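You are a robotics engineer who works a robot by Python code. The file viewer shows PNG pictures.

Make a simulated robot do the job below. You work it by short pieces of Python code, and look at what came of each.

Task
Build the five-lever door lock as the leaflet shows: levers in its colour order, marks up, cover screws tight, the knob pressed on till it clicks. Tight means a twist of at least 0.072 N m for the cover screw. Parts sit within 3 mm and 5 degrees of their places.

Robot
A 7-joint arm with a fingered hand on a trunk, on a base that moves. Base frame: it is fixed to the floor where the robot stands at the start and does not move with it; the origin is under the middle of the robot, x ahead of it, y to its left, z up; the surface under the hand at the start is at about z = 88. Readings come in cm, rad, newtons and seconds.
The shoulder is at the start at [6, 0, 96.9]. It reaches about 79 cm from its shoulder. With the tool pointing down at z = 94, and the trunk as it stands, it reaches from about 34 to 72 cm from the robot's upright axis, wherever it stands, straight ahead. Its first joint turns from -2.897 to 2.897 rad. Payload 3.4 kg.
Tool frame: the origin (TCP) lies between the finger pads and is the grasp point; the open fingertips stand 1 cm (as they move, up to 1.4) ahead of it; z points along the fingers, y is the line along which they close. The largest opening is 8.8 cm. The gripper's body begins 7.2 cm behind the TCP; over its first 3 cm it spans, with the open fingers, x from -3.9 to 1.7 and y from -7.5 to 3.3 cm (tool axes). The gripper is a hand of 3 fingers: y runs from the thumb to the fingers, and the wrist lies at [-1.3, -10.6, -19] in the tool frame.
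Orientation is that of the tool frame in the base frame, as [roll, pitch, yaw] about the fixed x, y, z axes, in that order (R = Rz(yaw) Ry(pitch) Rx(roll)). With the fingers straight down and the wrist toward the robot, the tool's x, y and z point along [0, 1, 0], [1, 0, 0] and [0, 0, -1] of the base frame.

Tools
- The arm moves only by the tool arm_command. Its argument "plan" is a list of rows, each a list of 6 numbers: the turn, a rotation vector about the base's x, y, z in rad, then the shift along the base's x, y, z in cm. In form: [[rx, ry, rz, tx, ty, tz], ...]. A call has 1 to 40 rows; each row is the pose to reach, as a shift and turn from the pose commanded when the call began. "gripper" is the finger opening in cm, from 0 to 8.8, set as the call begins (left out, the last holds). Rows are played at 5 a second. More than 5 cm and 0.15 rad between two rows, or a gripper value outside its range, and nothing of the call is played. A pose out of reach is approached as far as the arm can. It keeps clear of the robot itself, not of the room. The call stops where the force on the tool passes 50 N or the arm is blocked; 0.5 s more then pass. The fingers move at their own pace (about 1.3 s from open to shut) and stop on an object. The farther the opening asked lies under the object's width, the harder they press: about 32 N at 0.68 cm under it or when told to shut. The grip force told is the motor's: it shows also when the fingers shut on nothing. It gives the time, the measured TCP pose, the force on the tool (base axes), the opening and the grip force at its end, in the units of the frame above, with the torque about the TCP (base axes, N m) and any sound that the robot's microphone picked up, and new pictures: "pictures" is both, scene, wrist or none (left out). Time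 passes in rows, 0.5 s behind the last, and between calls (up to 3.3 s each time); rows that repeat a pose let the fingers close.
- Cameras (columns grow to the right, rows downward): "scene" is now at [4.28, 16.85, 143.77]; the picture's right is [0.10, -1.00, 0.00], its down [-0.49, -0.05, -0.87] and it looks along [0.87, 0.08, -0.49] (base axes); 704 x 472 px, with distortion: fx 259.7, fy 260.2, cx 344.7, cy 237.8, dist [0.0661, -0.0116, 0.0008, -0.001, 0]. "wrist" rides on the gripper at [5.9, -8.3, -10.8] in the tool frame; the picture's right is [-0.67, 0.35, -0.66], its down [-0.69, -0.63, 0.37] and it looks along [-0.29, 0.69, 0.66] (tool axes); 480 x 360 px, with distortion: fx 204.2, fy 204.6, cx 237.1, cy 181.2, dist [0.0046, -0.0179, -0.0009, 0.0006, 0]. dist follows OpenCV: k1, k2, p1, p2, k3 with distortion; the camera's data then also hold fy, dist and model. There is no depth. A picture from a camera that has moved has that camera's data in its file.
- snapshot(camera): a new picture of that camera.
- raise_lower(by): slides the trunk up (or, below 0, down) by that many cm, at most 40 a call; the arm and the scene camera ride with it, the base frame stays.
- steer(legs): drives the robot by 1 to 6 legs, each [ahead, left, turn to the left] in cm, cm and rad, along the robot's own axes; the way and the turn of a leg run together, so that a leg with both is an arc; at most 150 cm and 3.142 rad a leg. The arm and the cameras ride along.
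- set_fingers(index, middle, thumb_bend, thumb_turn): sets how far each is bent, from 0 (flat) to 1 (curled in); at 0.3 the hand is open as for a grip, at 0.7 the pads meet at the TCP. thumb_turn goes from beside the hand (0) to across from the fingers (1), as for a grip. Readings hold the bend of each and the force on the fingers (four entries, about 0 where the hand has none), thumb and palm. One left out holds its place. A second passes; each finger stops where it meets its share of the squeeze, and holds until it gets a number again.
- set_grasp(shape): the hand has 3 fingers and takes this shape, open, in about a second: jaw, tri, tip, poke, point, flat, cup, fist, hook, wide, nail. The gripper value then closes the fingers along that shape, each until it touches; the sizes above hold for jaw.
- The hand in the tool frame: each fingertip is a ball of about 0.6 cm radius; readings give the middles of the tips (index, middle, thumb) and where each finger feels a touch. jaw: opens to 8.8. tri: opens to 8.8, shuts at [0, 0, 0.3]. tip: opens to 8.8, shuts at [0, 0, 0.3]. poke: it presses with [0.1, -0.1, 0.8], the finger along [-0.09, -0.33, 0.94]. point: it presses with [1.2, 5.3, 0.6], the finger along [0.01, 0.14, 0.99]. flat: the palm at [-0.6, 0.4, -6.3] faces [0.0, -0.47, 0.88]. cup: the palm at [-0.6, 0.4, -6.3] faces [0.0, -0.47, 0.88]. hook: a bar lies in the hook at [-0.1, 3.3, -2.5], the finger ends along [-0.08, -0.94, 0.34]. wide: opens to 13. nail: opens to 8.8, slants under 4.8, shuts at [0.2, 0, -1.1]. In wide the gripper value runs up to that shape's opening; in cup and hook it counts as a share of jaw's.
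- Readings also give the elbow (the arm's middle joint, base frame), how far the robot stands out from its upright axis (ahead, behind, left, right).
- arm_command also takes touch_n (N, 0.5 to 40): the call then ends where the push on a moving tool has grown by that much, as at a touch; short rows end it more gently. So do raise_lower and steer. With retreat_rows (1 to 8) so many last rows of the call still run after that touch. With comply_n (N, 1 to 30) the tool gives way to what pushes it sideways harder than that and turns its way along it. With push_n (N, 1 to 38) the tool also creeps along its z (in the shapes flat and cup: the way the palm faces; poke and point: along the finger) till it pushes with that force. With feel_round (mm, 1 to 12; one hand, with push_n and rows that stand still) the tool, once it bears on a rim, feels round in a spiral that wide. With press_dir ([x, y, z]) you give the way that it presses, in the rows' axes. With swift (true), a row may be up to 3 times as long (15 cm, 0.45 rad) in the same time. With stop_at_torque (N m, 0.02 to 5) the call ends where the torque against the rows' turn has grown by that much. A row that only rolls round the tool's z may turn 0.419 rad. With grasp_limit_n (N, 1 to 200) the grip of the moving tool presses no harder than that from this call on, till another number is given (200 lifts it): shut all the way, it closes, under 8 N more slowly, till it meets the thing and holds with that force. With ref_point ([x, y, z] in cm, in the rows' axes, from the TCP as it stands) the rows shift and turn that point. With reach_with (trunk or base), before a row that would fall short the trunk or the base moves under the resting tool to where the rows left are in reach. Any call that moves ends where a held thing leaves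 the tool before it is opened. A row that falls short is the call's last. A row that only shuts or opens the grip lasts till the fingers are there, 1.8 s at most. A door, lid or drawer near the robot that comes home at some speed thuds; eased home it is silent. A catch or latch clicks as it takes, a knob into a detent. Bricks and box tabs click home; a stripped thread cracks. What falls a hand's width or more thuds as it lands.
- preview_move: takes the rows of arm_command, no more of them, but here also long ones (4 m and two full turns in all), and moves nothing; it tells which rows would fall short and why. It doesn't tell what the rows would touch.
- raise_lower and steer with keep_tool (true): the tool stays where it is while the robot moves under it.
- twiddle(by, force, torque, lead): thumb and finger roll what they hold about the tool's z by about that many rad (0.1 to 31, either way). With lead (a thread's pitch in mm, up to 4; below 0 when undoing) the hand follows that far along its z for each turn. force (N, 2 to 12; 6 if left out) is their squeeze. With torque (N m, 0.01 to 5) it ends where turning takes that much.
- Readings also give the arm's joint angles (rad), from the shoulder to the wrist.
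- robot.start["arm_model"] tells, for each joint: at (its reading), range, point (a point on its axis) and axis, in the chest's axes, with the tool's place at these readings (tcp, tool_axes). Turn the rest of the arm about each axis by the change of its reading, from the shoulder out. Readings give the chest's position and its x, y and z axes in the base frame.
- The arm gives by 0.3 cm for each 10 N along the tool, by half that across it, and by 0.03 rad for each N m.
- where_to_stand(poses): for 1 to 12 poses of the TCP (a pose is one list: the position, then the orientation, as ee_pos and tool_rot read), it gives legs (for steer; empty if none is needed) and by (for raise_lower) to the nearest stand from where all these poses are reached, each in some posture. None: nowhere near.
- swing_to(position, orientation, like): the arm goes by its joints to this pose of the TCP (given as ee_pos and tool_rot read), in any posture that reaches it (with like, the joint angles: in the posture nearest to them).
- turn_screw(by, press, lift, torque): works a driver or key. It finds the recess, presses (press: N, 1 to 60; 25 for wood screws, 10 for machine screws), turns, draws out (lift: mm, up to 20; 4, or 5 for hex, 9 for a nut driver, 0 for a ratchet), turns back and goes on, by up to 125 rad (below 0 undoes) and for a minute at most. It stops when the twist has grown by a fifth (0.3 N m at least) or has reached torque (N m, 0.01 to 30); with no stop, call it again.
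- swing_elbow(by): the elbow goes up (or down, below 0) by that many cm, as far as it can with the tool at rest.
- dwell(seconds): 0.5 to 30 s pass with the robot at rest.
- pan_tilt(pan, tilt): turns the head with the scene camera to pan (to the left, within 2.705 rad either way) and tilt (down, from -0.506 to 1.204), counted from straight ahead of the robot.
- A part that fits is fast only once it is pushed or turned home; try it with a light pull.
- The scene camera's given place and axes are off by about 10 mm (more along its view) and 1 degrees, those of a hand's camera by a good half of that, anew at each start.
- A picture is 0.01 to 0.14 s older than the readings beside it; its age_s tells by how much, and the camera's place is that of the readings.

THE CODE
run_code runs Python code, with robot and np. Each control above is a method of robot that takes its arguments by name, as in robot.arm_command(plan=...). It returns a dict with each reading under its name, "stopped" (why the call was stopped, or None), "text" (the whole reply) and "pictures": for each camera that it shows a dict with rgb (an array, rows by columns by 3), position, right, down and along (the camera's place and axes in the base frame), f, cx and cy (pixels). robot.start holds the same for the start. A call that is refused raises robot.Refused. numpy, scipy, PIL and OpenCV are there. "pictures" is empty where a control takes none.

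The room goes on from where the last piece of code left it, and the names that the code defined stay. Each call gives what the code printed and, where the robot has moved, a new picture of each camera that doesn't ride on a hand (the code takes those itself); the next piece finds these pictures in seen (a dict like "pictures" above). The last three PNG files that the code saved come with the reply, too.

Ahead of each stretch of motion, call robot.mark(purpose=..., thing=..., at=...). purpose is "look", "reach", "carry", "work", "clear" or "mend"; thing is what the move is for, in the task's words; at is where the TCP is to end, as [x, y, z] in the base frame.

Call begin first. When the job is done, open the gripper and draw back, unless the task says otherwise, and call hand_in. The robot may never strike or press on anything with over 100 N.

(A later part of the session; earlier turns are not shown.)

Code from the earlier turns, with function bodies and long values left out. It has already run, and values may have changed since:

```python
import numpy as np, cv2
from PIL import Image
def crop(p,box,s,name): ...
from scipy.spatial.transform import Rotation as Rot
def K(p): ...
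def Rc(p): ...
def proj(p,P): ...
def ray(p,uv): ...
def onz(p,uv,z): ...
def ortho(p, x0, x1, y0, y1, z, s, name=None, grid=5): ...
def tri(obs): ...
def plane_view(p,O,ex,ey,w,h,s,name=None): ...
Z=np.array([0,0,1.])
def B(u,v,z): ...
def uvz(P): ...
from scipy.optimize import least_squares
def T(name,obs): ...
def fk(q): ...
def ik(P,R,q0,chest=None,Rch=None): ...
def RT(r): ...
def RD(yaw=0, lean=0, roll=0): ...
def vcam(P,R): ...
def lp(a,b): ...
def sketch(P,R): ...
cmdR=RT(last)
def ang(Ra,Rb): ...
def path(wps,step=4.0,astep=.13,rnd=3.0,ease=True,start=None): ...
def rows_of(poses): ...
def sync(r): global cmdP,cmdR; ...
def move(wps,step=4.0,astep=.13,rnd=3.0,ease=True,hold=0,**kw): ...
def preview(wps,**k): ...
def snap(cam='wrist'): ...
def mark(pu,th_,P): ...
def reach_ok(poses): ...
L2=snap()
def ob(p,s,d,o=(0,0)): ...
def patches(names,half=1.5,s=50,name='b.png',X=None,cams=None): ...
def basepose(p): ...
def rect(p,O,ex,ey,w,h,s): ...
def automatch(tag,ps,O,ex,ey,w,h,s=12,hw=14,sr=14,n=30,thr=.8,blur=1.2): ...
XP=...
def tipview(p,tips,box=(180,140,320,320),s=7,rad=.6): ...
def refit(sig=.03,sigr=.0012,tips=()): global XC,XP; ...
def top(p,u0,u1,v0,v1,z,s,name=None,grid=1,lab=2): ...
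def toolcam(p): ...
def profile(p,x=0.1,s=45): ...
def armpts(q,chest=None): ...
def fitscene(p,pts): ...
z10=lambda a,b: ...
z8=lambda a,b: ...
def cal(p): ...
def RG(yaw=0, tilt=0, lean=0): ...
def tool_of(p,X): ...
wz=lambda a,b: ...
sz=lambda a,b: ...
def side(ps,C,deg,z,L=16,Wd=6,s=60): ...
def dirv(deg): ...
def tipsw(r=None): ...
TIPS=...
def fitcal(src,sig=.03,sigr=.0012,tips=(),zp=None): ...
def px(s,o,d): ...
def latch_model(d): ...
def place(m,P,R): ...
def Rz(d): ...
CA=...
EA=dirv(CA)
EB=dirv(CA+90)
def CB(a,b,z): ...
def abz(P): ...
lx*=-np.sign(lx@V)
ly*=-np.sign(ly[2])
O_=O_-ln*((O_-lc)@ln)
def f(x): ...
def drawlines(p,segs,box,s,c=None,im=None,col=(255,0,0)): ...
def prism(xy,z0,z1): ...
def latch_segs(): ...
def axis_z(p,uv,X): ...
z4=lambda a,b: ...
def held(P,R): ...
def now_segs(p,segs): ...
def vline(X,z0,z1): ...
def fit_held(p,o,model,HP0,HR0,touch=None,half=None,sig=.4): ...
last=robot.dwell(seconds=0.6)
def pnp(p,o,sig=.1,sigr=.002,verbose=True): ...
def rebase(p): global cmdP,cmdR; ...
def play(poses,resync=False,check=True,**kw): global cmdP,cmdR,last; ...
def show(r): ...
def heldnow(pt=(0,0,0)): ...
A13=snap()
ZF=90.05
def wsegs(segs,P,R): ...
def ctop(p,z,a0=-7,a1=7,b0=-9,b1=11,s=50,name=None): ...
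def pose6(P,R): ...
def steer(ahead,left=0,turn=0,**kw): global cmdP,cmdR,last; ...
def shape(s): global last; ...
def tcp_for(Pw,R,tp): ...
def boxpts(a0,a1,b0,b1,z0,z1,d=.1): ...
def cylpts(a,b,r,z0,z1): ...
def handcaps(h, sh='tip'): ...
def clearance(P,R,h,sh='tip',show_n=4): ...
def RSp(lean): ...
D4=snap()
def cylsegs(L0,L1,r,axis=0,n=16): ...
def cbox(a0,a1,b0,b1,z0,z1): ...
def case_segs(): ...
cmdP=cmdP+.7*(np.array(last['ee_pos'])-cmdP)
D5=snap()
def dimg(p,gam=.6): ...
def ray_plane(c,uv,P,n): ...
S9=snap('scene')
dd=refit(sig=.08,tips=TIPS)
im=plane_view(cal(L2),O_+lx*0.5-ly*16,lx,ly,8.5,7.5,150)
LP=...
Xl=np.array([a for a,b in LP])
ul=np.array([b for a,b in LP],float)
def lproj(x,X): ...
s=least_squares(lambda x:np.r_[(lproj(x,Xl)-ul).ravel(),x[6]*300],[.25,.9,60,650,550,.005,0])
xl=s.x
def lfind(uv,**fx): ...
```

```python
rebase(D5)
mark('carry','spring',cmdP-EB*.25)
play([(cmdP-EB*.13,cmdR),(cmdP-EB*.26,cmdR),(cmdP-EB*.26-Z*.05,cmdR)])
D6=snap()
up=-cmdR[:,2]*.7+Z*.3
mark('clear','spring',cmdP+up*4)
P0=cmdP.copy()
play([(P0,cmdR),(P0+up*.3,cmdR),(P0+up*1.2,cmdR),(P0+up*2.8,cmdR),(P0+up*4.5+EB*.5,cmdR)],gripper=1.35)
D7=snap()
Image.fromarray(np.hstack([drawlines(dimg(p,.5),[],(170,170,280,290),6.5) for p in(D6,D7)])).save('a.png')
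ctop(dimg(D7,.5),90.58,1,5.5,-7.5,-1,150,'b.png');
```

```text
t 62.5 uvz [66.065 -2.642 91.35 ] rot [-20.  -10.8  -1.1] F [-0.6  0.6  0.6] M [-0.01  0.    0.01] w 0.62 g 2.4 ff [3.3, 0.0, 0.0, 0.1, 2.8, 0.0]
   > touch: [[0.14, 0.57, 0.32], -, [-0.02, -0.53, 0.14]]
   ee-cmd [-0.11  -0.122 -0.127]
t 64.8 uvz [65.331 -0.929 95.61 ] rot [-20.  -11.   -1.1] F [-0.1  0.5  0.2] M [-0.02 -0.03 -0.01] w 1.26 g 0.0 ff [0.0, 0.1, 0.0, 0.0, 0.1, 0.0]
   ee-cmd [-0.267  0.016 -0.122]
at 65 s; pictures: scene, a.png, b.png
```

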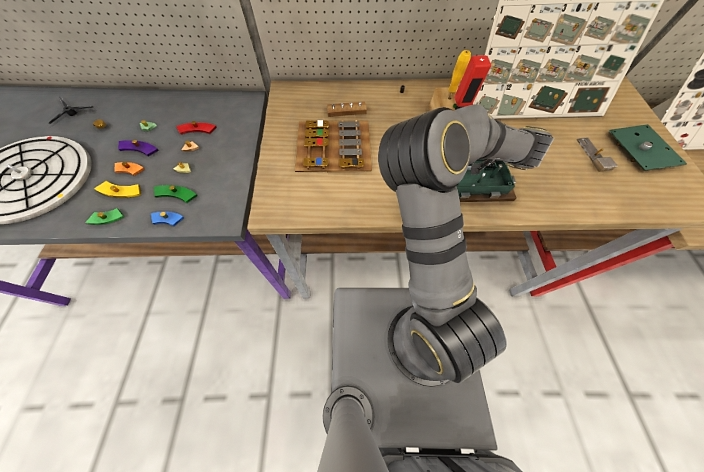

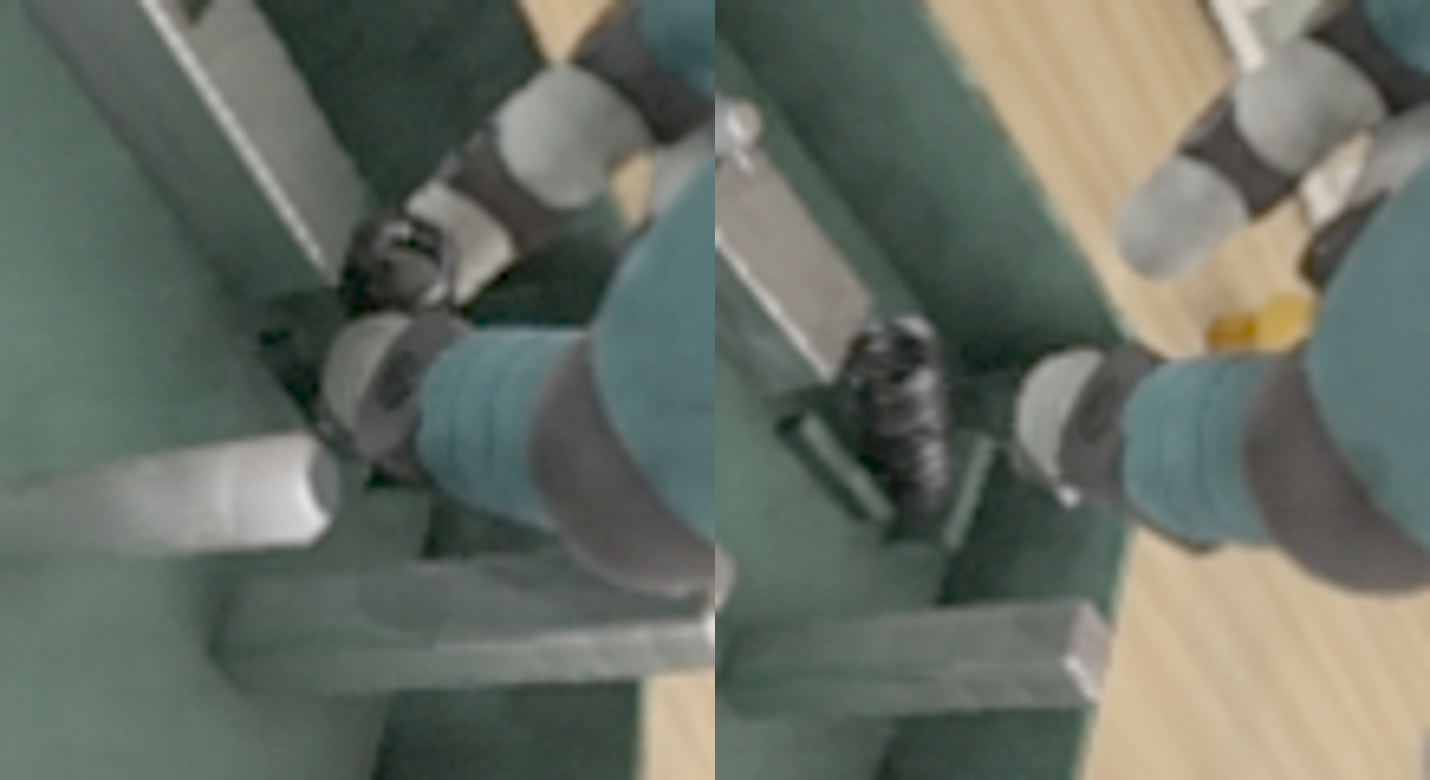

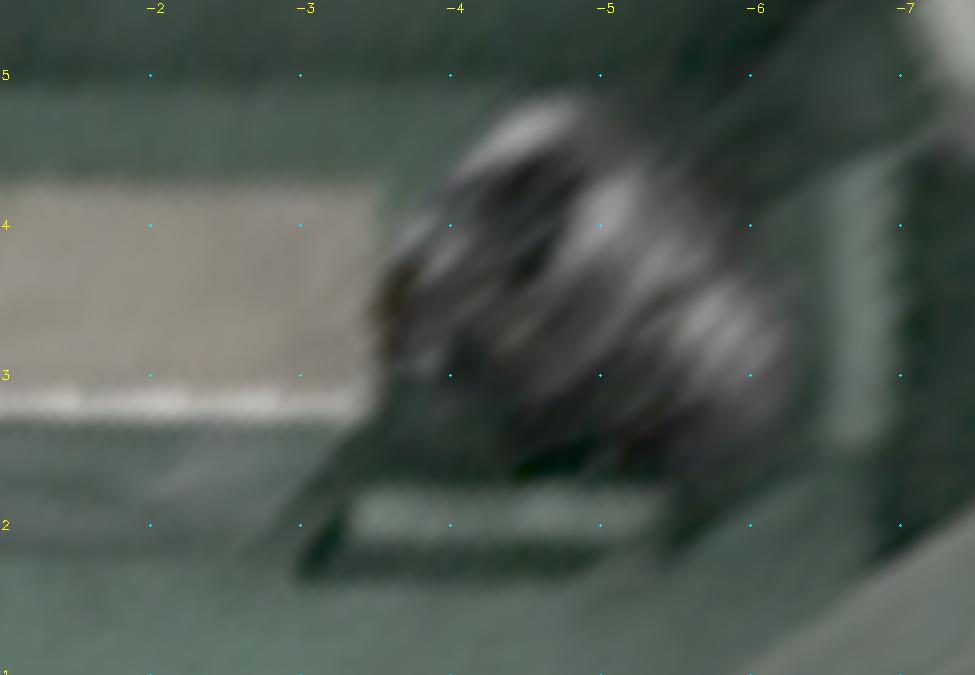

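```python
crop(dimg(D7,.7),(0,0,330,360),3.6,'b.png')
bx6=(175,205,225,265)
crop(dimg(D7,.45),bx6,20,'a.png')
```

```text
at 65 s; pictures: b.png, a.png
```

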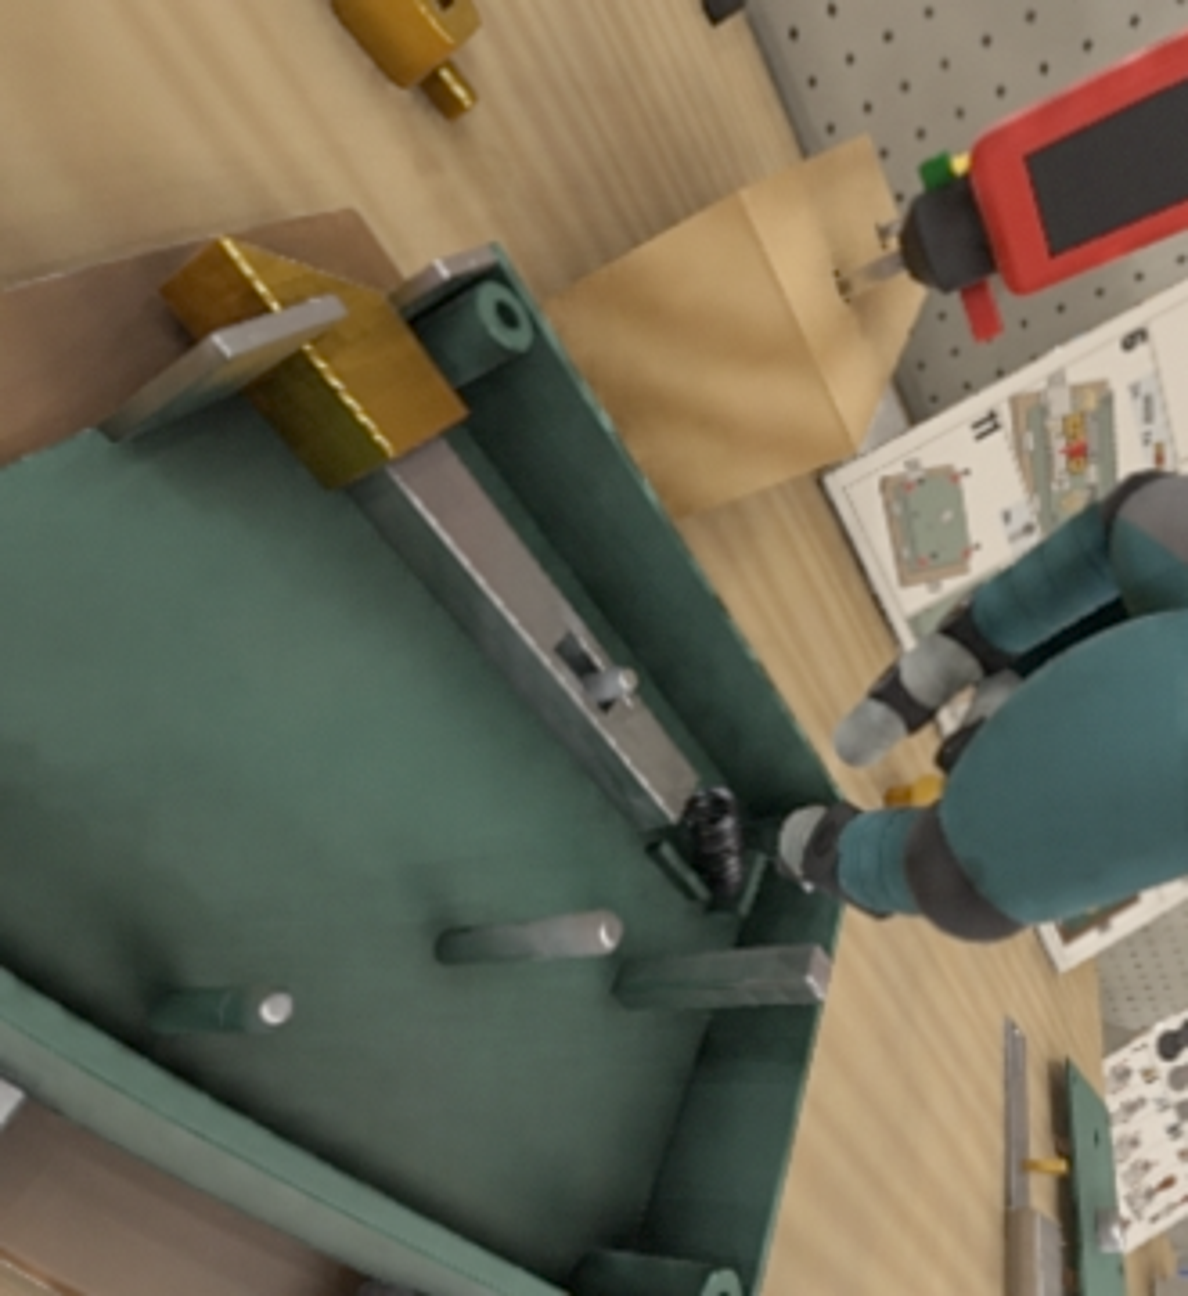

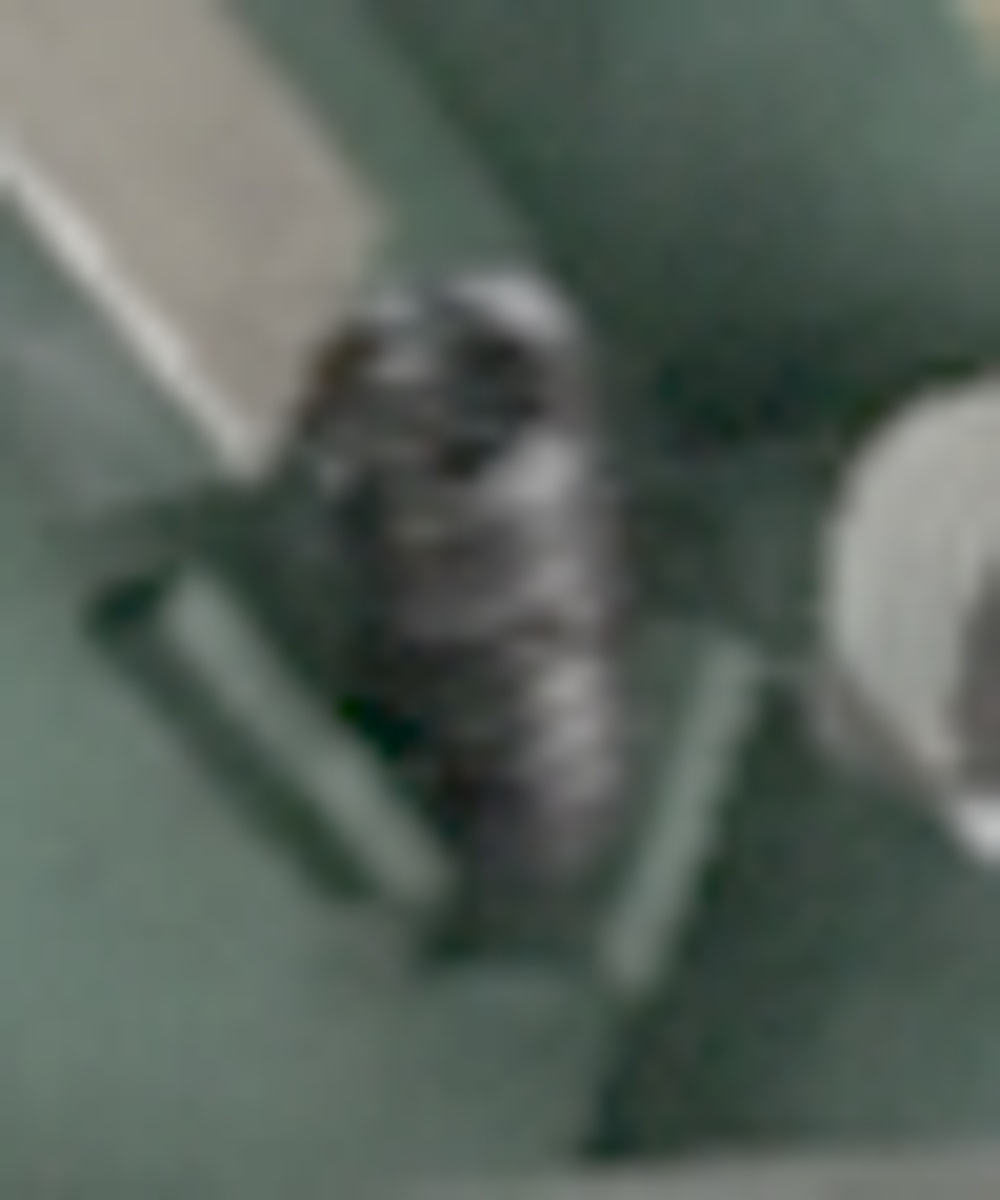

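```python
o=px(3.6,(0,0),dict(bBL=(507,315),pinL=(626,682),pinP=(610,931),pinB=(275,1008),post=(818,975),stFLt=(742,193),stFRt=(856,452),leafBL=(821,478),bdBL=(354,207),wMb=(228,358),wMc=(331,296),wMd=(346,314)))
pnp(D7,o);print('vs cmd',uvz(D7['fix'][0]-D7['cmd'][0]))
z6=lambda a,b:np.array([175+a/20-.5,205+b/20-.5])
for nm,uv in(('left end',z6(445,385)),('right end',z6(510,790))): print(nm,abz(ray_plane(cal(D7),uv,CB(3.12,0,0),EA)))
print('tail',abz(onz(cal(D7),z6(250,478),91.15)),abz(onz(cal(D7),z6(392,225),91.15)),'stop',abz(onz(cal(D7),z6(735,650),91.05)),abz(onz(cal(D7),z6(625,985),91.05)),'rib',abz(onz(cal(D7),z6(185,585),90.4)),abz(onz(cal(D7),z6(430,895),90.4)))
Ls=ray_plane(cal(D7),z6(445,385),CB(3.12,0,0),EA);pit=np.arcsin((Ls[2]-90.55)/2.8);print(np.degrees(pit))
Rs_=Rot.from_rotvec(EA*pit).as_matrix()@Rz(90+CA)
im=drawlines(dimg(D7,.45),wsegs(cylsegs(-2.8,0,.53),Ls,Rs_),bx6,20);im=drawlines(D7,cbox(2.25,4,-6.4,-6.1,90.05,91.05)+cbox(2.42,3.82,-3.03,0,90.05,91.15)+cbox(2.2,2.45,-5.55,-3.55,90.05,90.4),bx6,20,im=im,col=(0,255,255));Image.fromarray(im).save('a.png')
```

```text
pnp [ 0.078 -0.004  0.06 ] [-0.063 -0.024  0.038] {'bBL': [-0.4, -0.0], 'pinL': [0.3, -0.6], 'pinP': [-0.1, 0.5], 'pinB': [-0.5, -0.3], 'post': [0.4, 0.2], 'stFLt': [-0.8, -0.1], 'stFRt': [0.4, -0.1], 'leafBL': [0.2, -0.0], 'bdBL': [-0.4, -0.1], 'wMb': [1.3, 0.3], 'wMc': [-0.2, 0.3], 'wMd': [0.3, -0.2]}
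vs cmd [-0.189  0.011 -0.062]
left end [ 3.12  -3.431 91.521]
right end [ 3.12  -5.945 90.312]
tail [ 2.351 -3.015 91.15 ] [ 3.815 -3.125 91.15 ] stop [ 4.026 -6.252 91.05 ] [ 2.264 -6.284 91.05 ] rib [ 2.405 -3.597 90.4  ] [ 2.329 -5.617 90.4  ]
20.28669633616976
at 65 s; pictures: a.png
```

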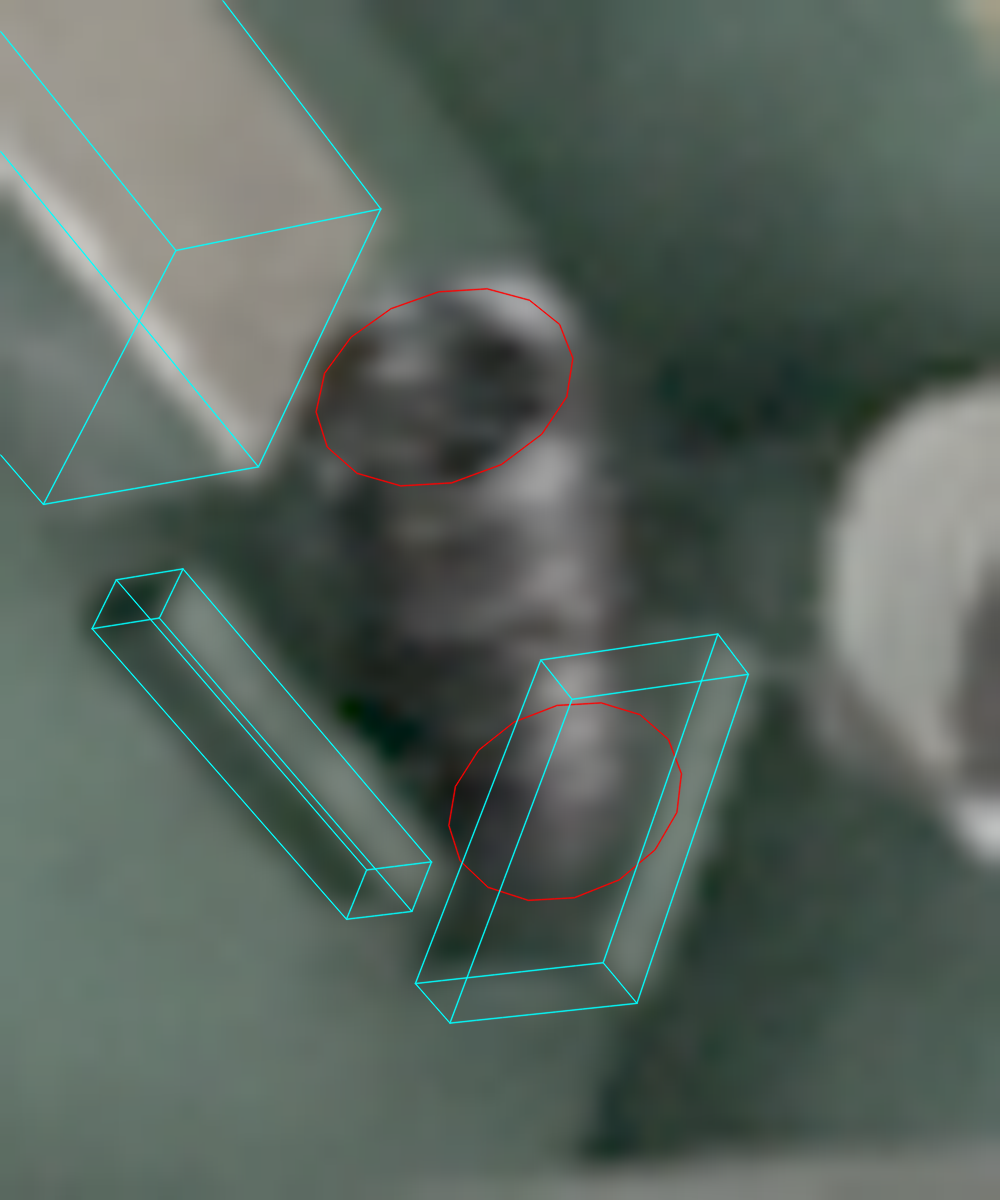

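```python
rebase(D7)
tp=np.array([.05,-.05,.3])
Pa=CB(2.9,-3.95,92.9)-cmdR@tp;Pb=CB(2.9,-3.95,91.45)-cmdR@tp
print(clearance(Pb,cmdR,.55))
mark('mend','spring',Pb)
move([(Pa,cmdR)],gripper=0,grasp_limit_n=10,step=1.5)
move([(Pb,cmdR)],step=.2,ease=False,touch_n=4)
print(abz(cmdP+cmdR@tp),last['fingertips'])
D8=snap();crop(dimg(D8,.5),(170,170,280,290),8,'a.png')
```

```text
[(0.32, 'index', 'latch'), (0.33, 'thumb', 'latch'), (0.4, 'thumb', 'rib'), (0.56, 'thumb', 'post')]
t 66.2 uvz [66.133 -2.258 93.3  ] rot [-20.  -10.8  -1.1] F [ 0.2 -0.5  0.5] M [-0.03 -0.    0.02] w 0.01 g 10.5 ff [0.0, 0.0, 0.0, 0.0, 0.1, 0.0]
   ee-cmd [ 0.157 -0.126  0.097]
t 68.4 uvz [66.025 -2.117 92.83 ] rot [-20.  -10.8  -1.1] F [ 0.6 -0.4  1.2] M [ 0.02  0.04 -0.03] w 0.01 g 9.6 ff [0.0, 0.0, 0.0, 0.0, 0.0, 0.0]
   > stopped in row 5: the force on the tool changed by as much as was asked
   ee-cmd [0.05  0.014 0.   ]
[ 2.9   -3.95  92.527] [[0.06, 0.31, 0.36], [-0.77, -0.22, -4.2], [0.01, -0.61, 0.4]]
at 68 s; pictures: scene, a.png
```

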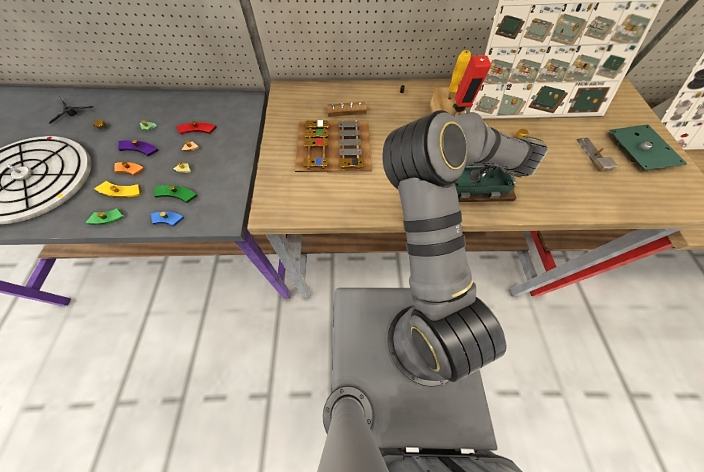

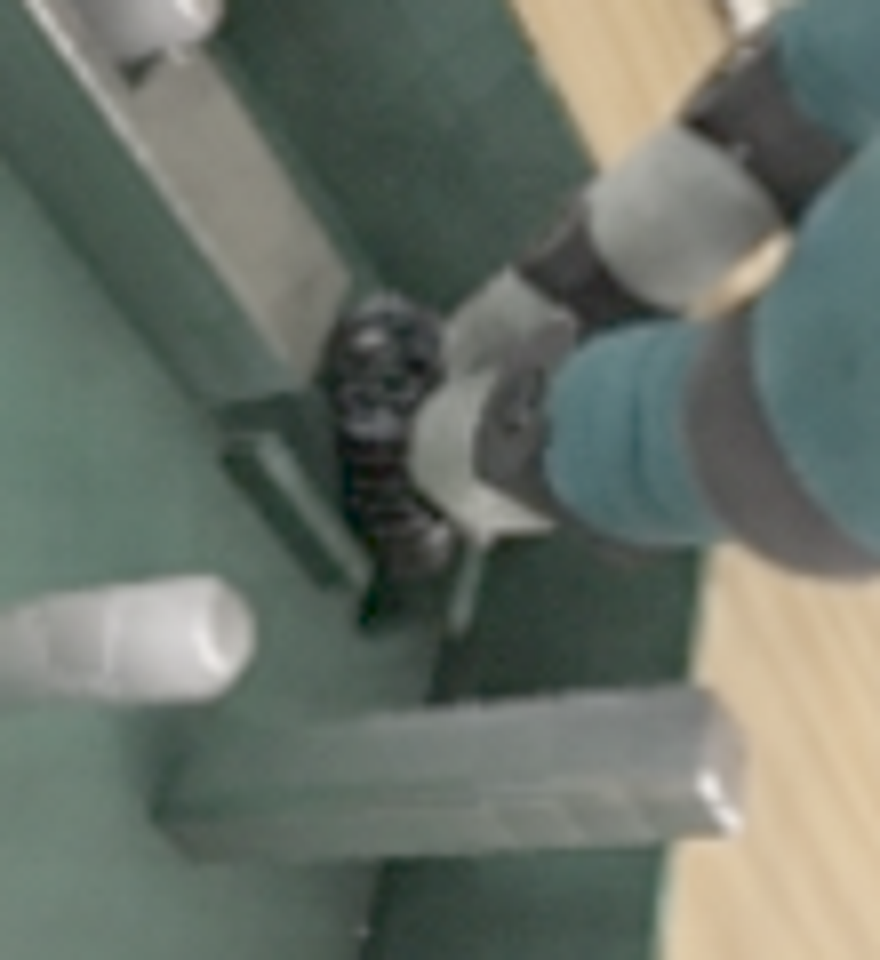

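```python
Pa=CB(3.2,4.7,92.0)-cmdR@tp;Pb=CB(3.2,5.42,92.0)-cmdR@tp
print(clearance(Pb,cmdR,.5))
mark('mend','latch',Pb)
move([(cmdP+Z*.7+EB*.3,cmdR),(Pa+Z*1.2-EB*1.2,cmdR),(Pa,cmdR)],step=2,rnd=.8)
D9=snap()
crop(dimg(D9,.6),(120,100,330,360),5,'a.png')
print(last['fingertips'],abz(np.array(last['ee_pos'])+RT(last)@tp))
```

```text
[(-0.09, 'thumb', 'latch'), (-0.05, 'index', 'latch'), (-0.0, 'index', 'boss'), (0.76, 'thumb', 'left')]
t 70.3 uvz [66.072  6.495 92.22 ] rot [-20.  -10.8  -1.1] F [-0.1  0.4 -0.2] M [ 0.02  0.01 -0.02] w 0.01 g 10.3 ff [0.0, 0.0, 0.0, 0.0, 0.1, 0.1]
   ee-cmd [-0.072 -0.026 -0.083]
[[0.09, 0.04, 0.29], [-0.7, -0.28, -4.17], [-0.45, -0.61, 0.31]] [ 3.127  4.675 91.917]
at 71 s; pictures: scene, a.png
```

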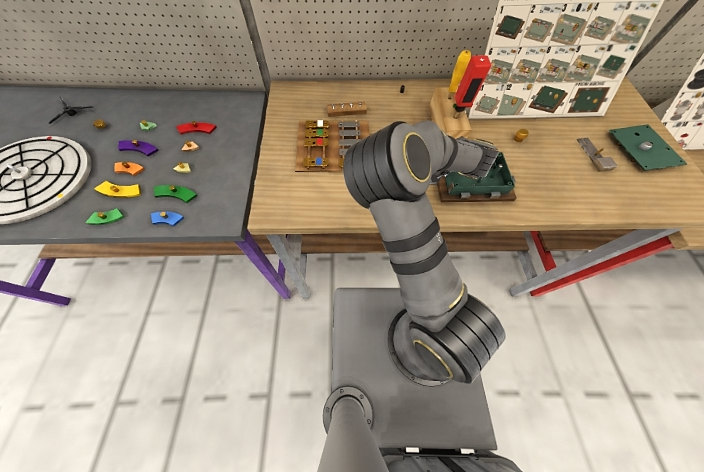

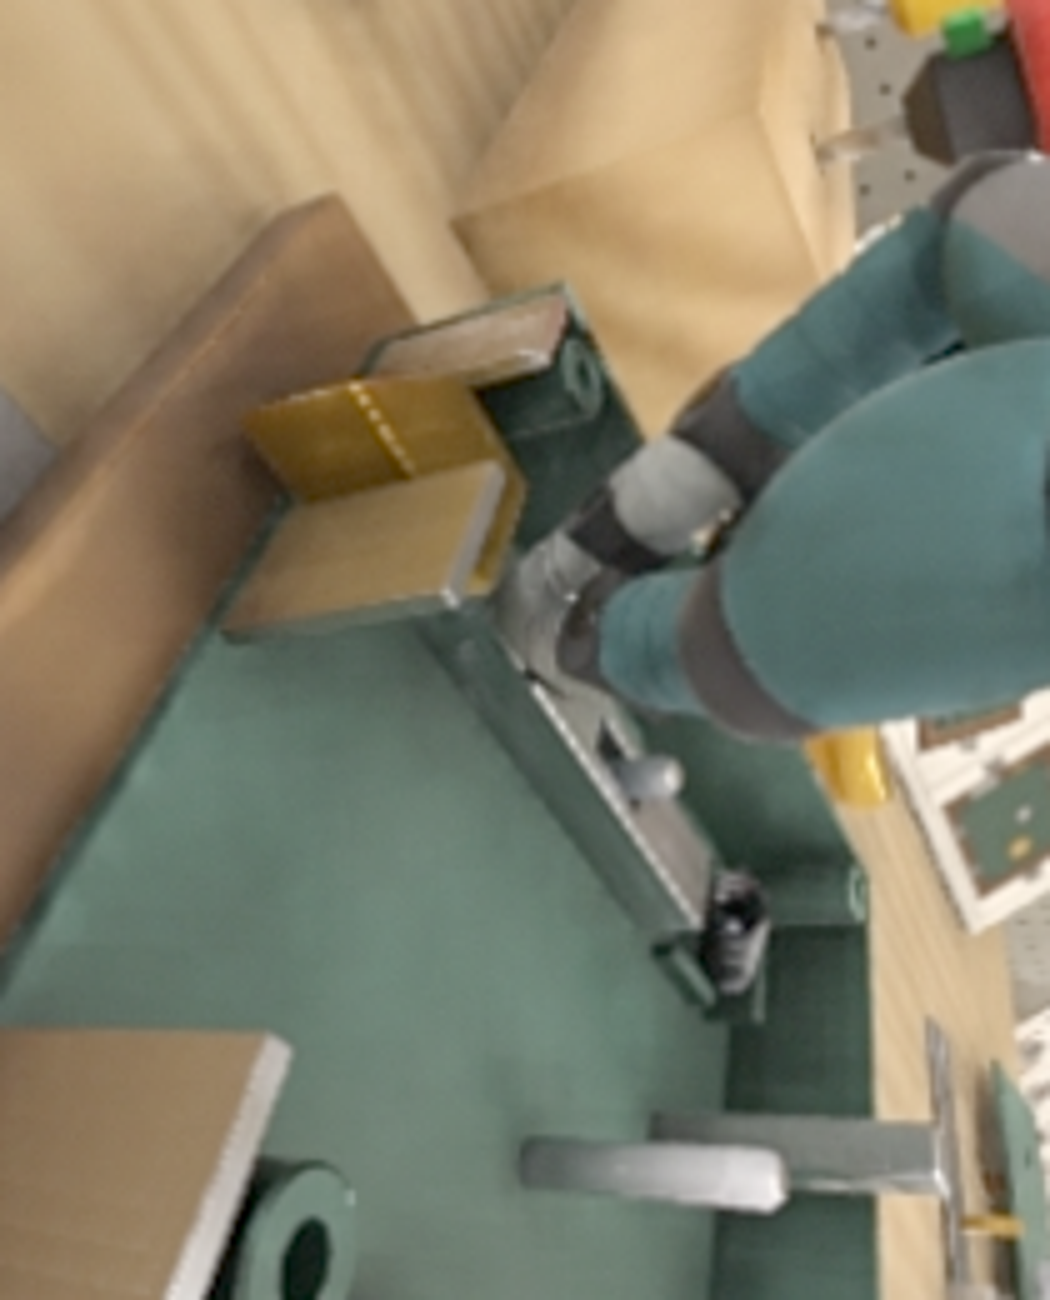

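```python
play(path([(cmdP+EB*.66,cmdR)],step=.22,ease=False))
D10=snap()
Image.fromarray(np.hstack([drawlines(dimg(p,.6),[],(155,150,295,320),5.5) for p in(D9,D10)])).save('a.png')
```

```text
t 74.7 uvz [66.171  7.118 92.19 ] rot [-20.  -10.8  -1.1] F [ 1.  -2.6  0.3] M [ 0.03 -0.02  0.01] w 0.01 g 9.8 ff [0.0, 0.0, 0.0, 0.1, 0.0, 0.0]
   ee-cmd [ 0.038 -0.064 -0.113]
at 75 s; pictures: scene, a.png
```

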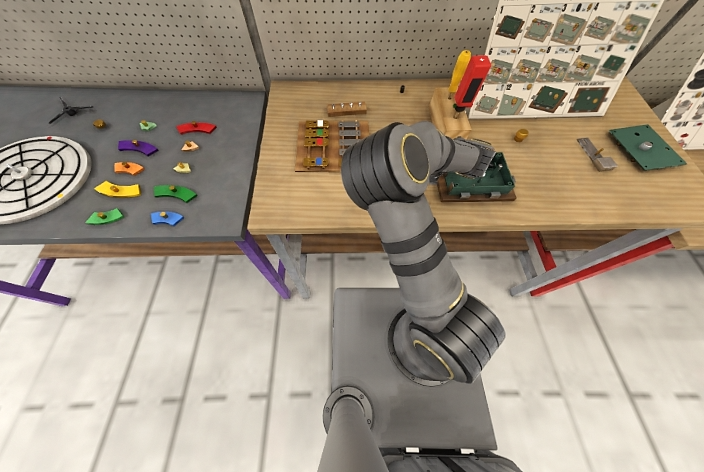

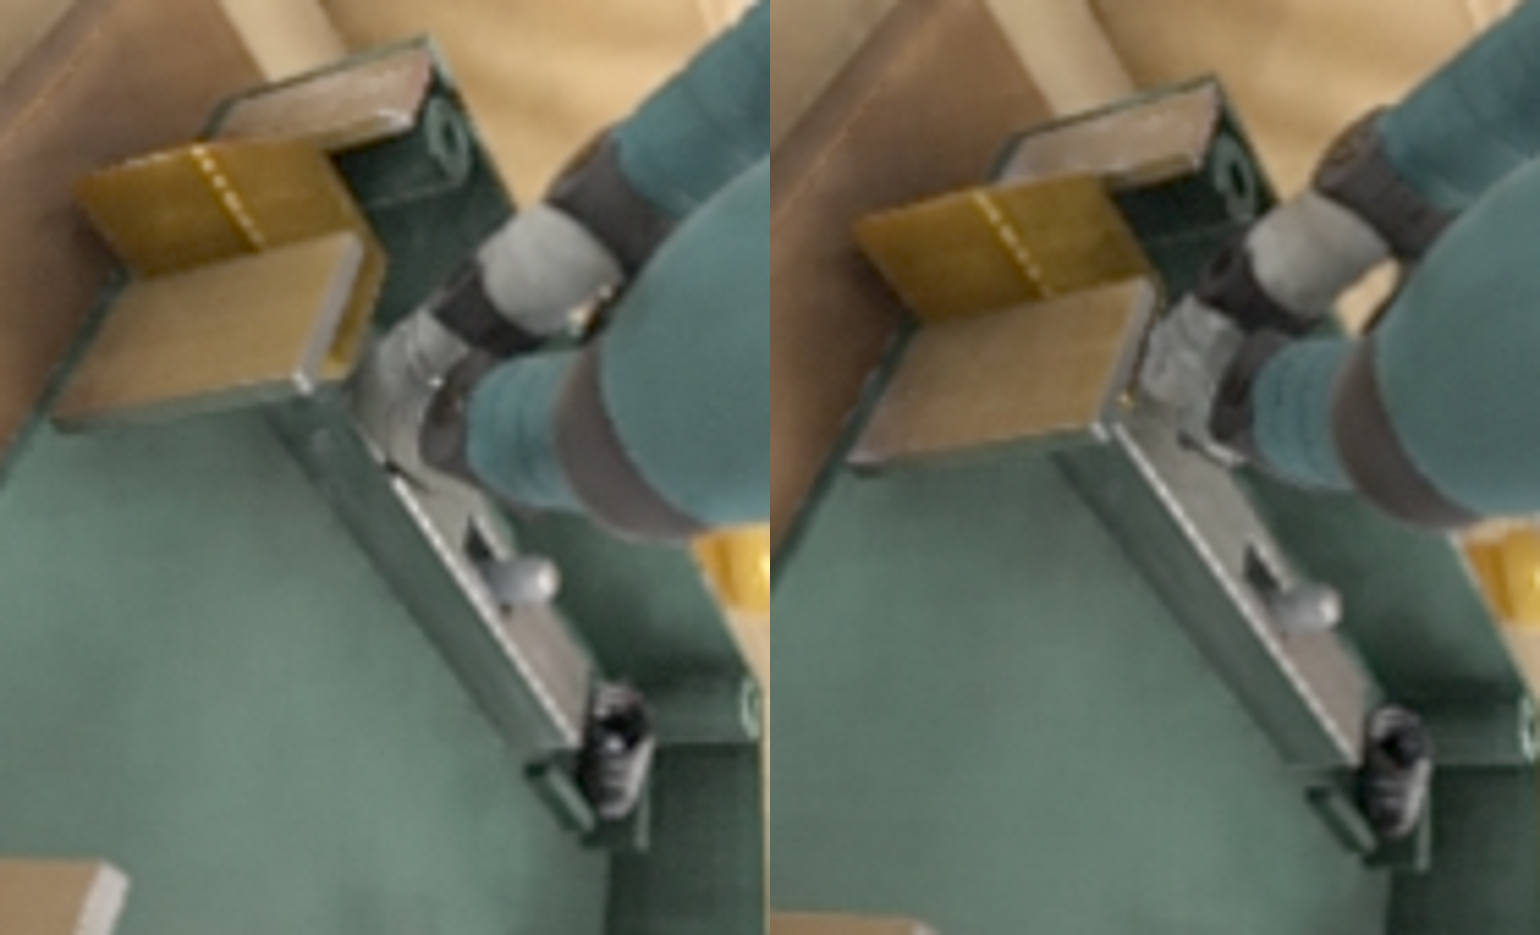

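```python
last=robot.dwell(seconds=0.6);show(last);print(last['fingertips'])
D11=snap()
Image.fromarray(np.hstack([drawlines(dimg(p,.55),[],(225,235,305,325),9.5) for p in(D9,D11)])).save('a.png')
crop(dimg(D11,.6),(120,100,330,360),5,'b.png')
```

```text
t 75.3 uvz [66.206  7.142 92.17 ] rot [-20.  -10.8  -1.1] F [-0.2 -0.5 -0.7] M [-0.01  0.01  0.  ] w 0.01 g 10.1 ff [0.0, 0.1, 0.1, 0.0, 0.0, 0.0]
   > mean force: [0.28, -0.46, 0.58]
[[0.16, -0.18, 0.14], [-0.66, -0.28, -4.53], [-0.58, -0.19, 0.22]]
at 76 s; pictures: scene, a.png, b.png
```

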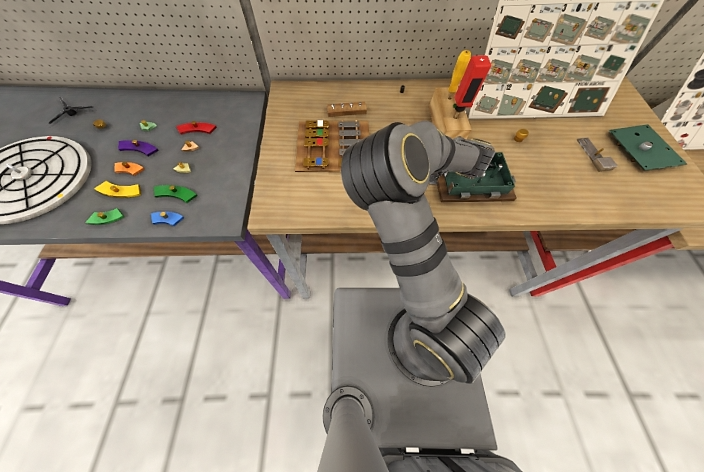

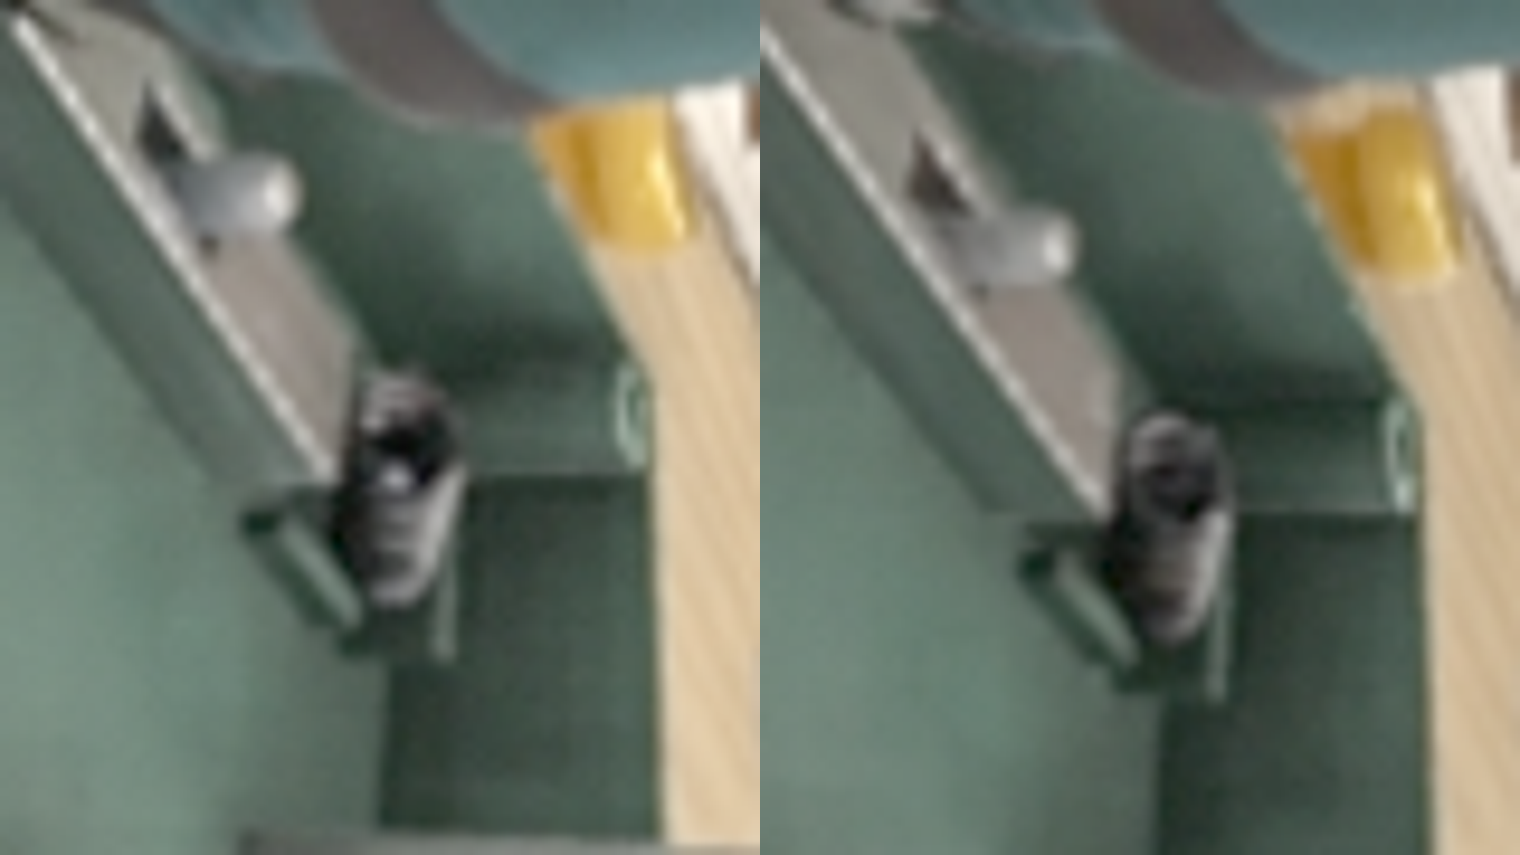

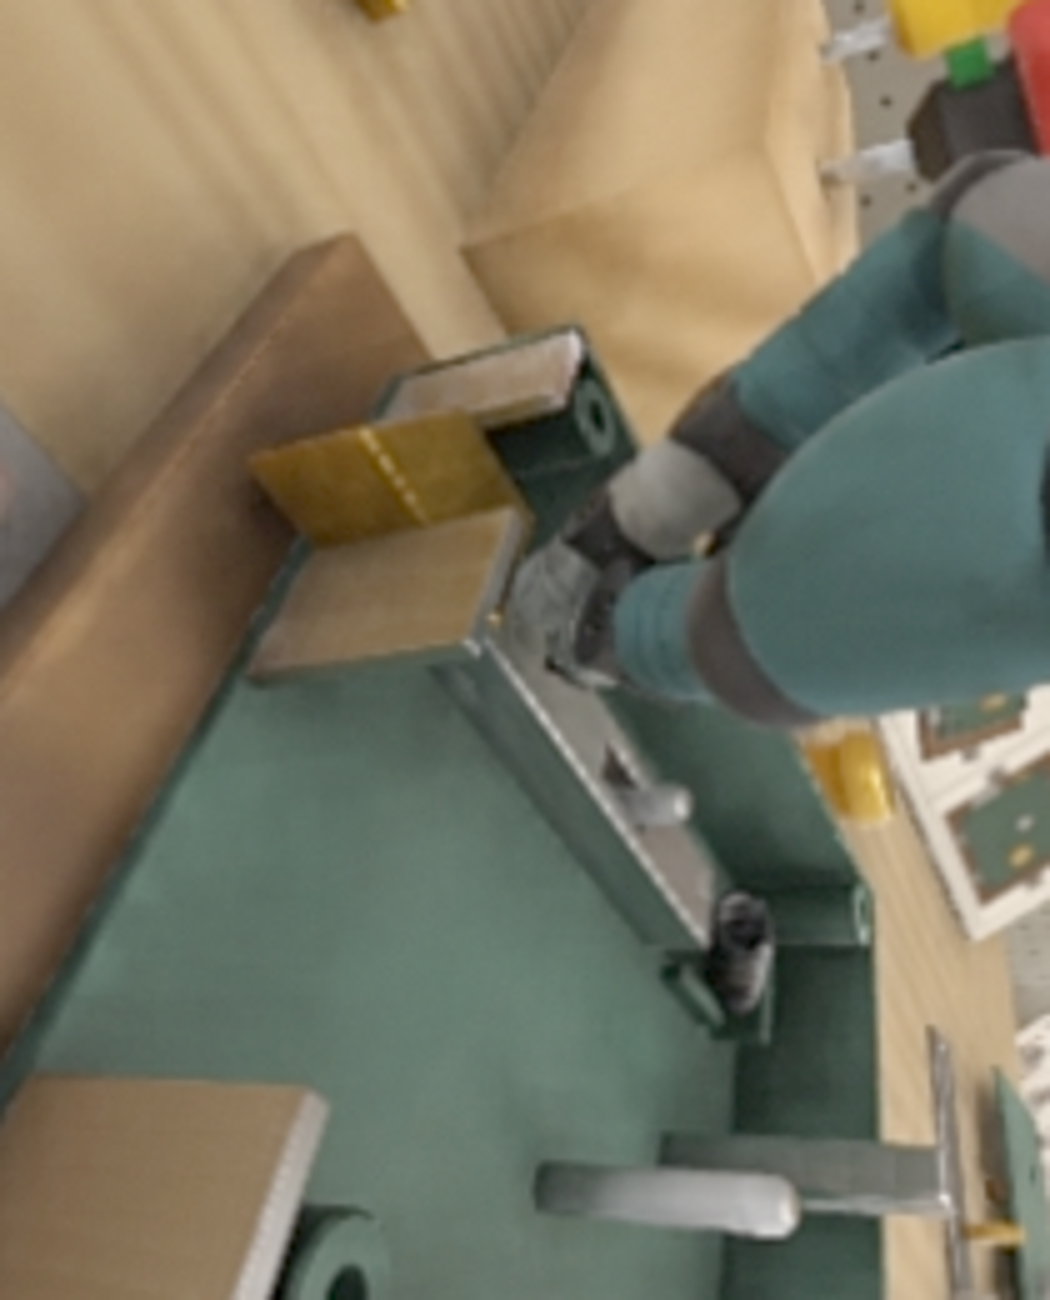

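```python
play(path([(cmdP+EB*.17,cmdR)],step=.09,ease=False))
D12=snap()
Image.fromarray(np.hstack([drawlines(dimg(p,.55),[],(225,235,305,325),9.5) for p in(D11,D12)])).save('a.png')
Image.fromarray(np.hstack([drawlines(dimg(p,.6),[],(155,150,295,320),5.5) for p in(D11,D12)])).save('b.png')
```

```text
t 79.3 uvz [66.229  7.443 92.39 ] rot [-20.  -10.8  -1.1] F [ 0.3  0.6 -0.2] M [0.   0.02 0.  ] w 0.01 g 10.0 ff [0.0, 0.1, 0.1, 0.0, 0.1, 0.0]
   ee-cmd [0.098 0.091 0.087]
at 80 s; pictures: scene, a.png, b.png
```

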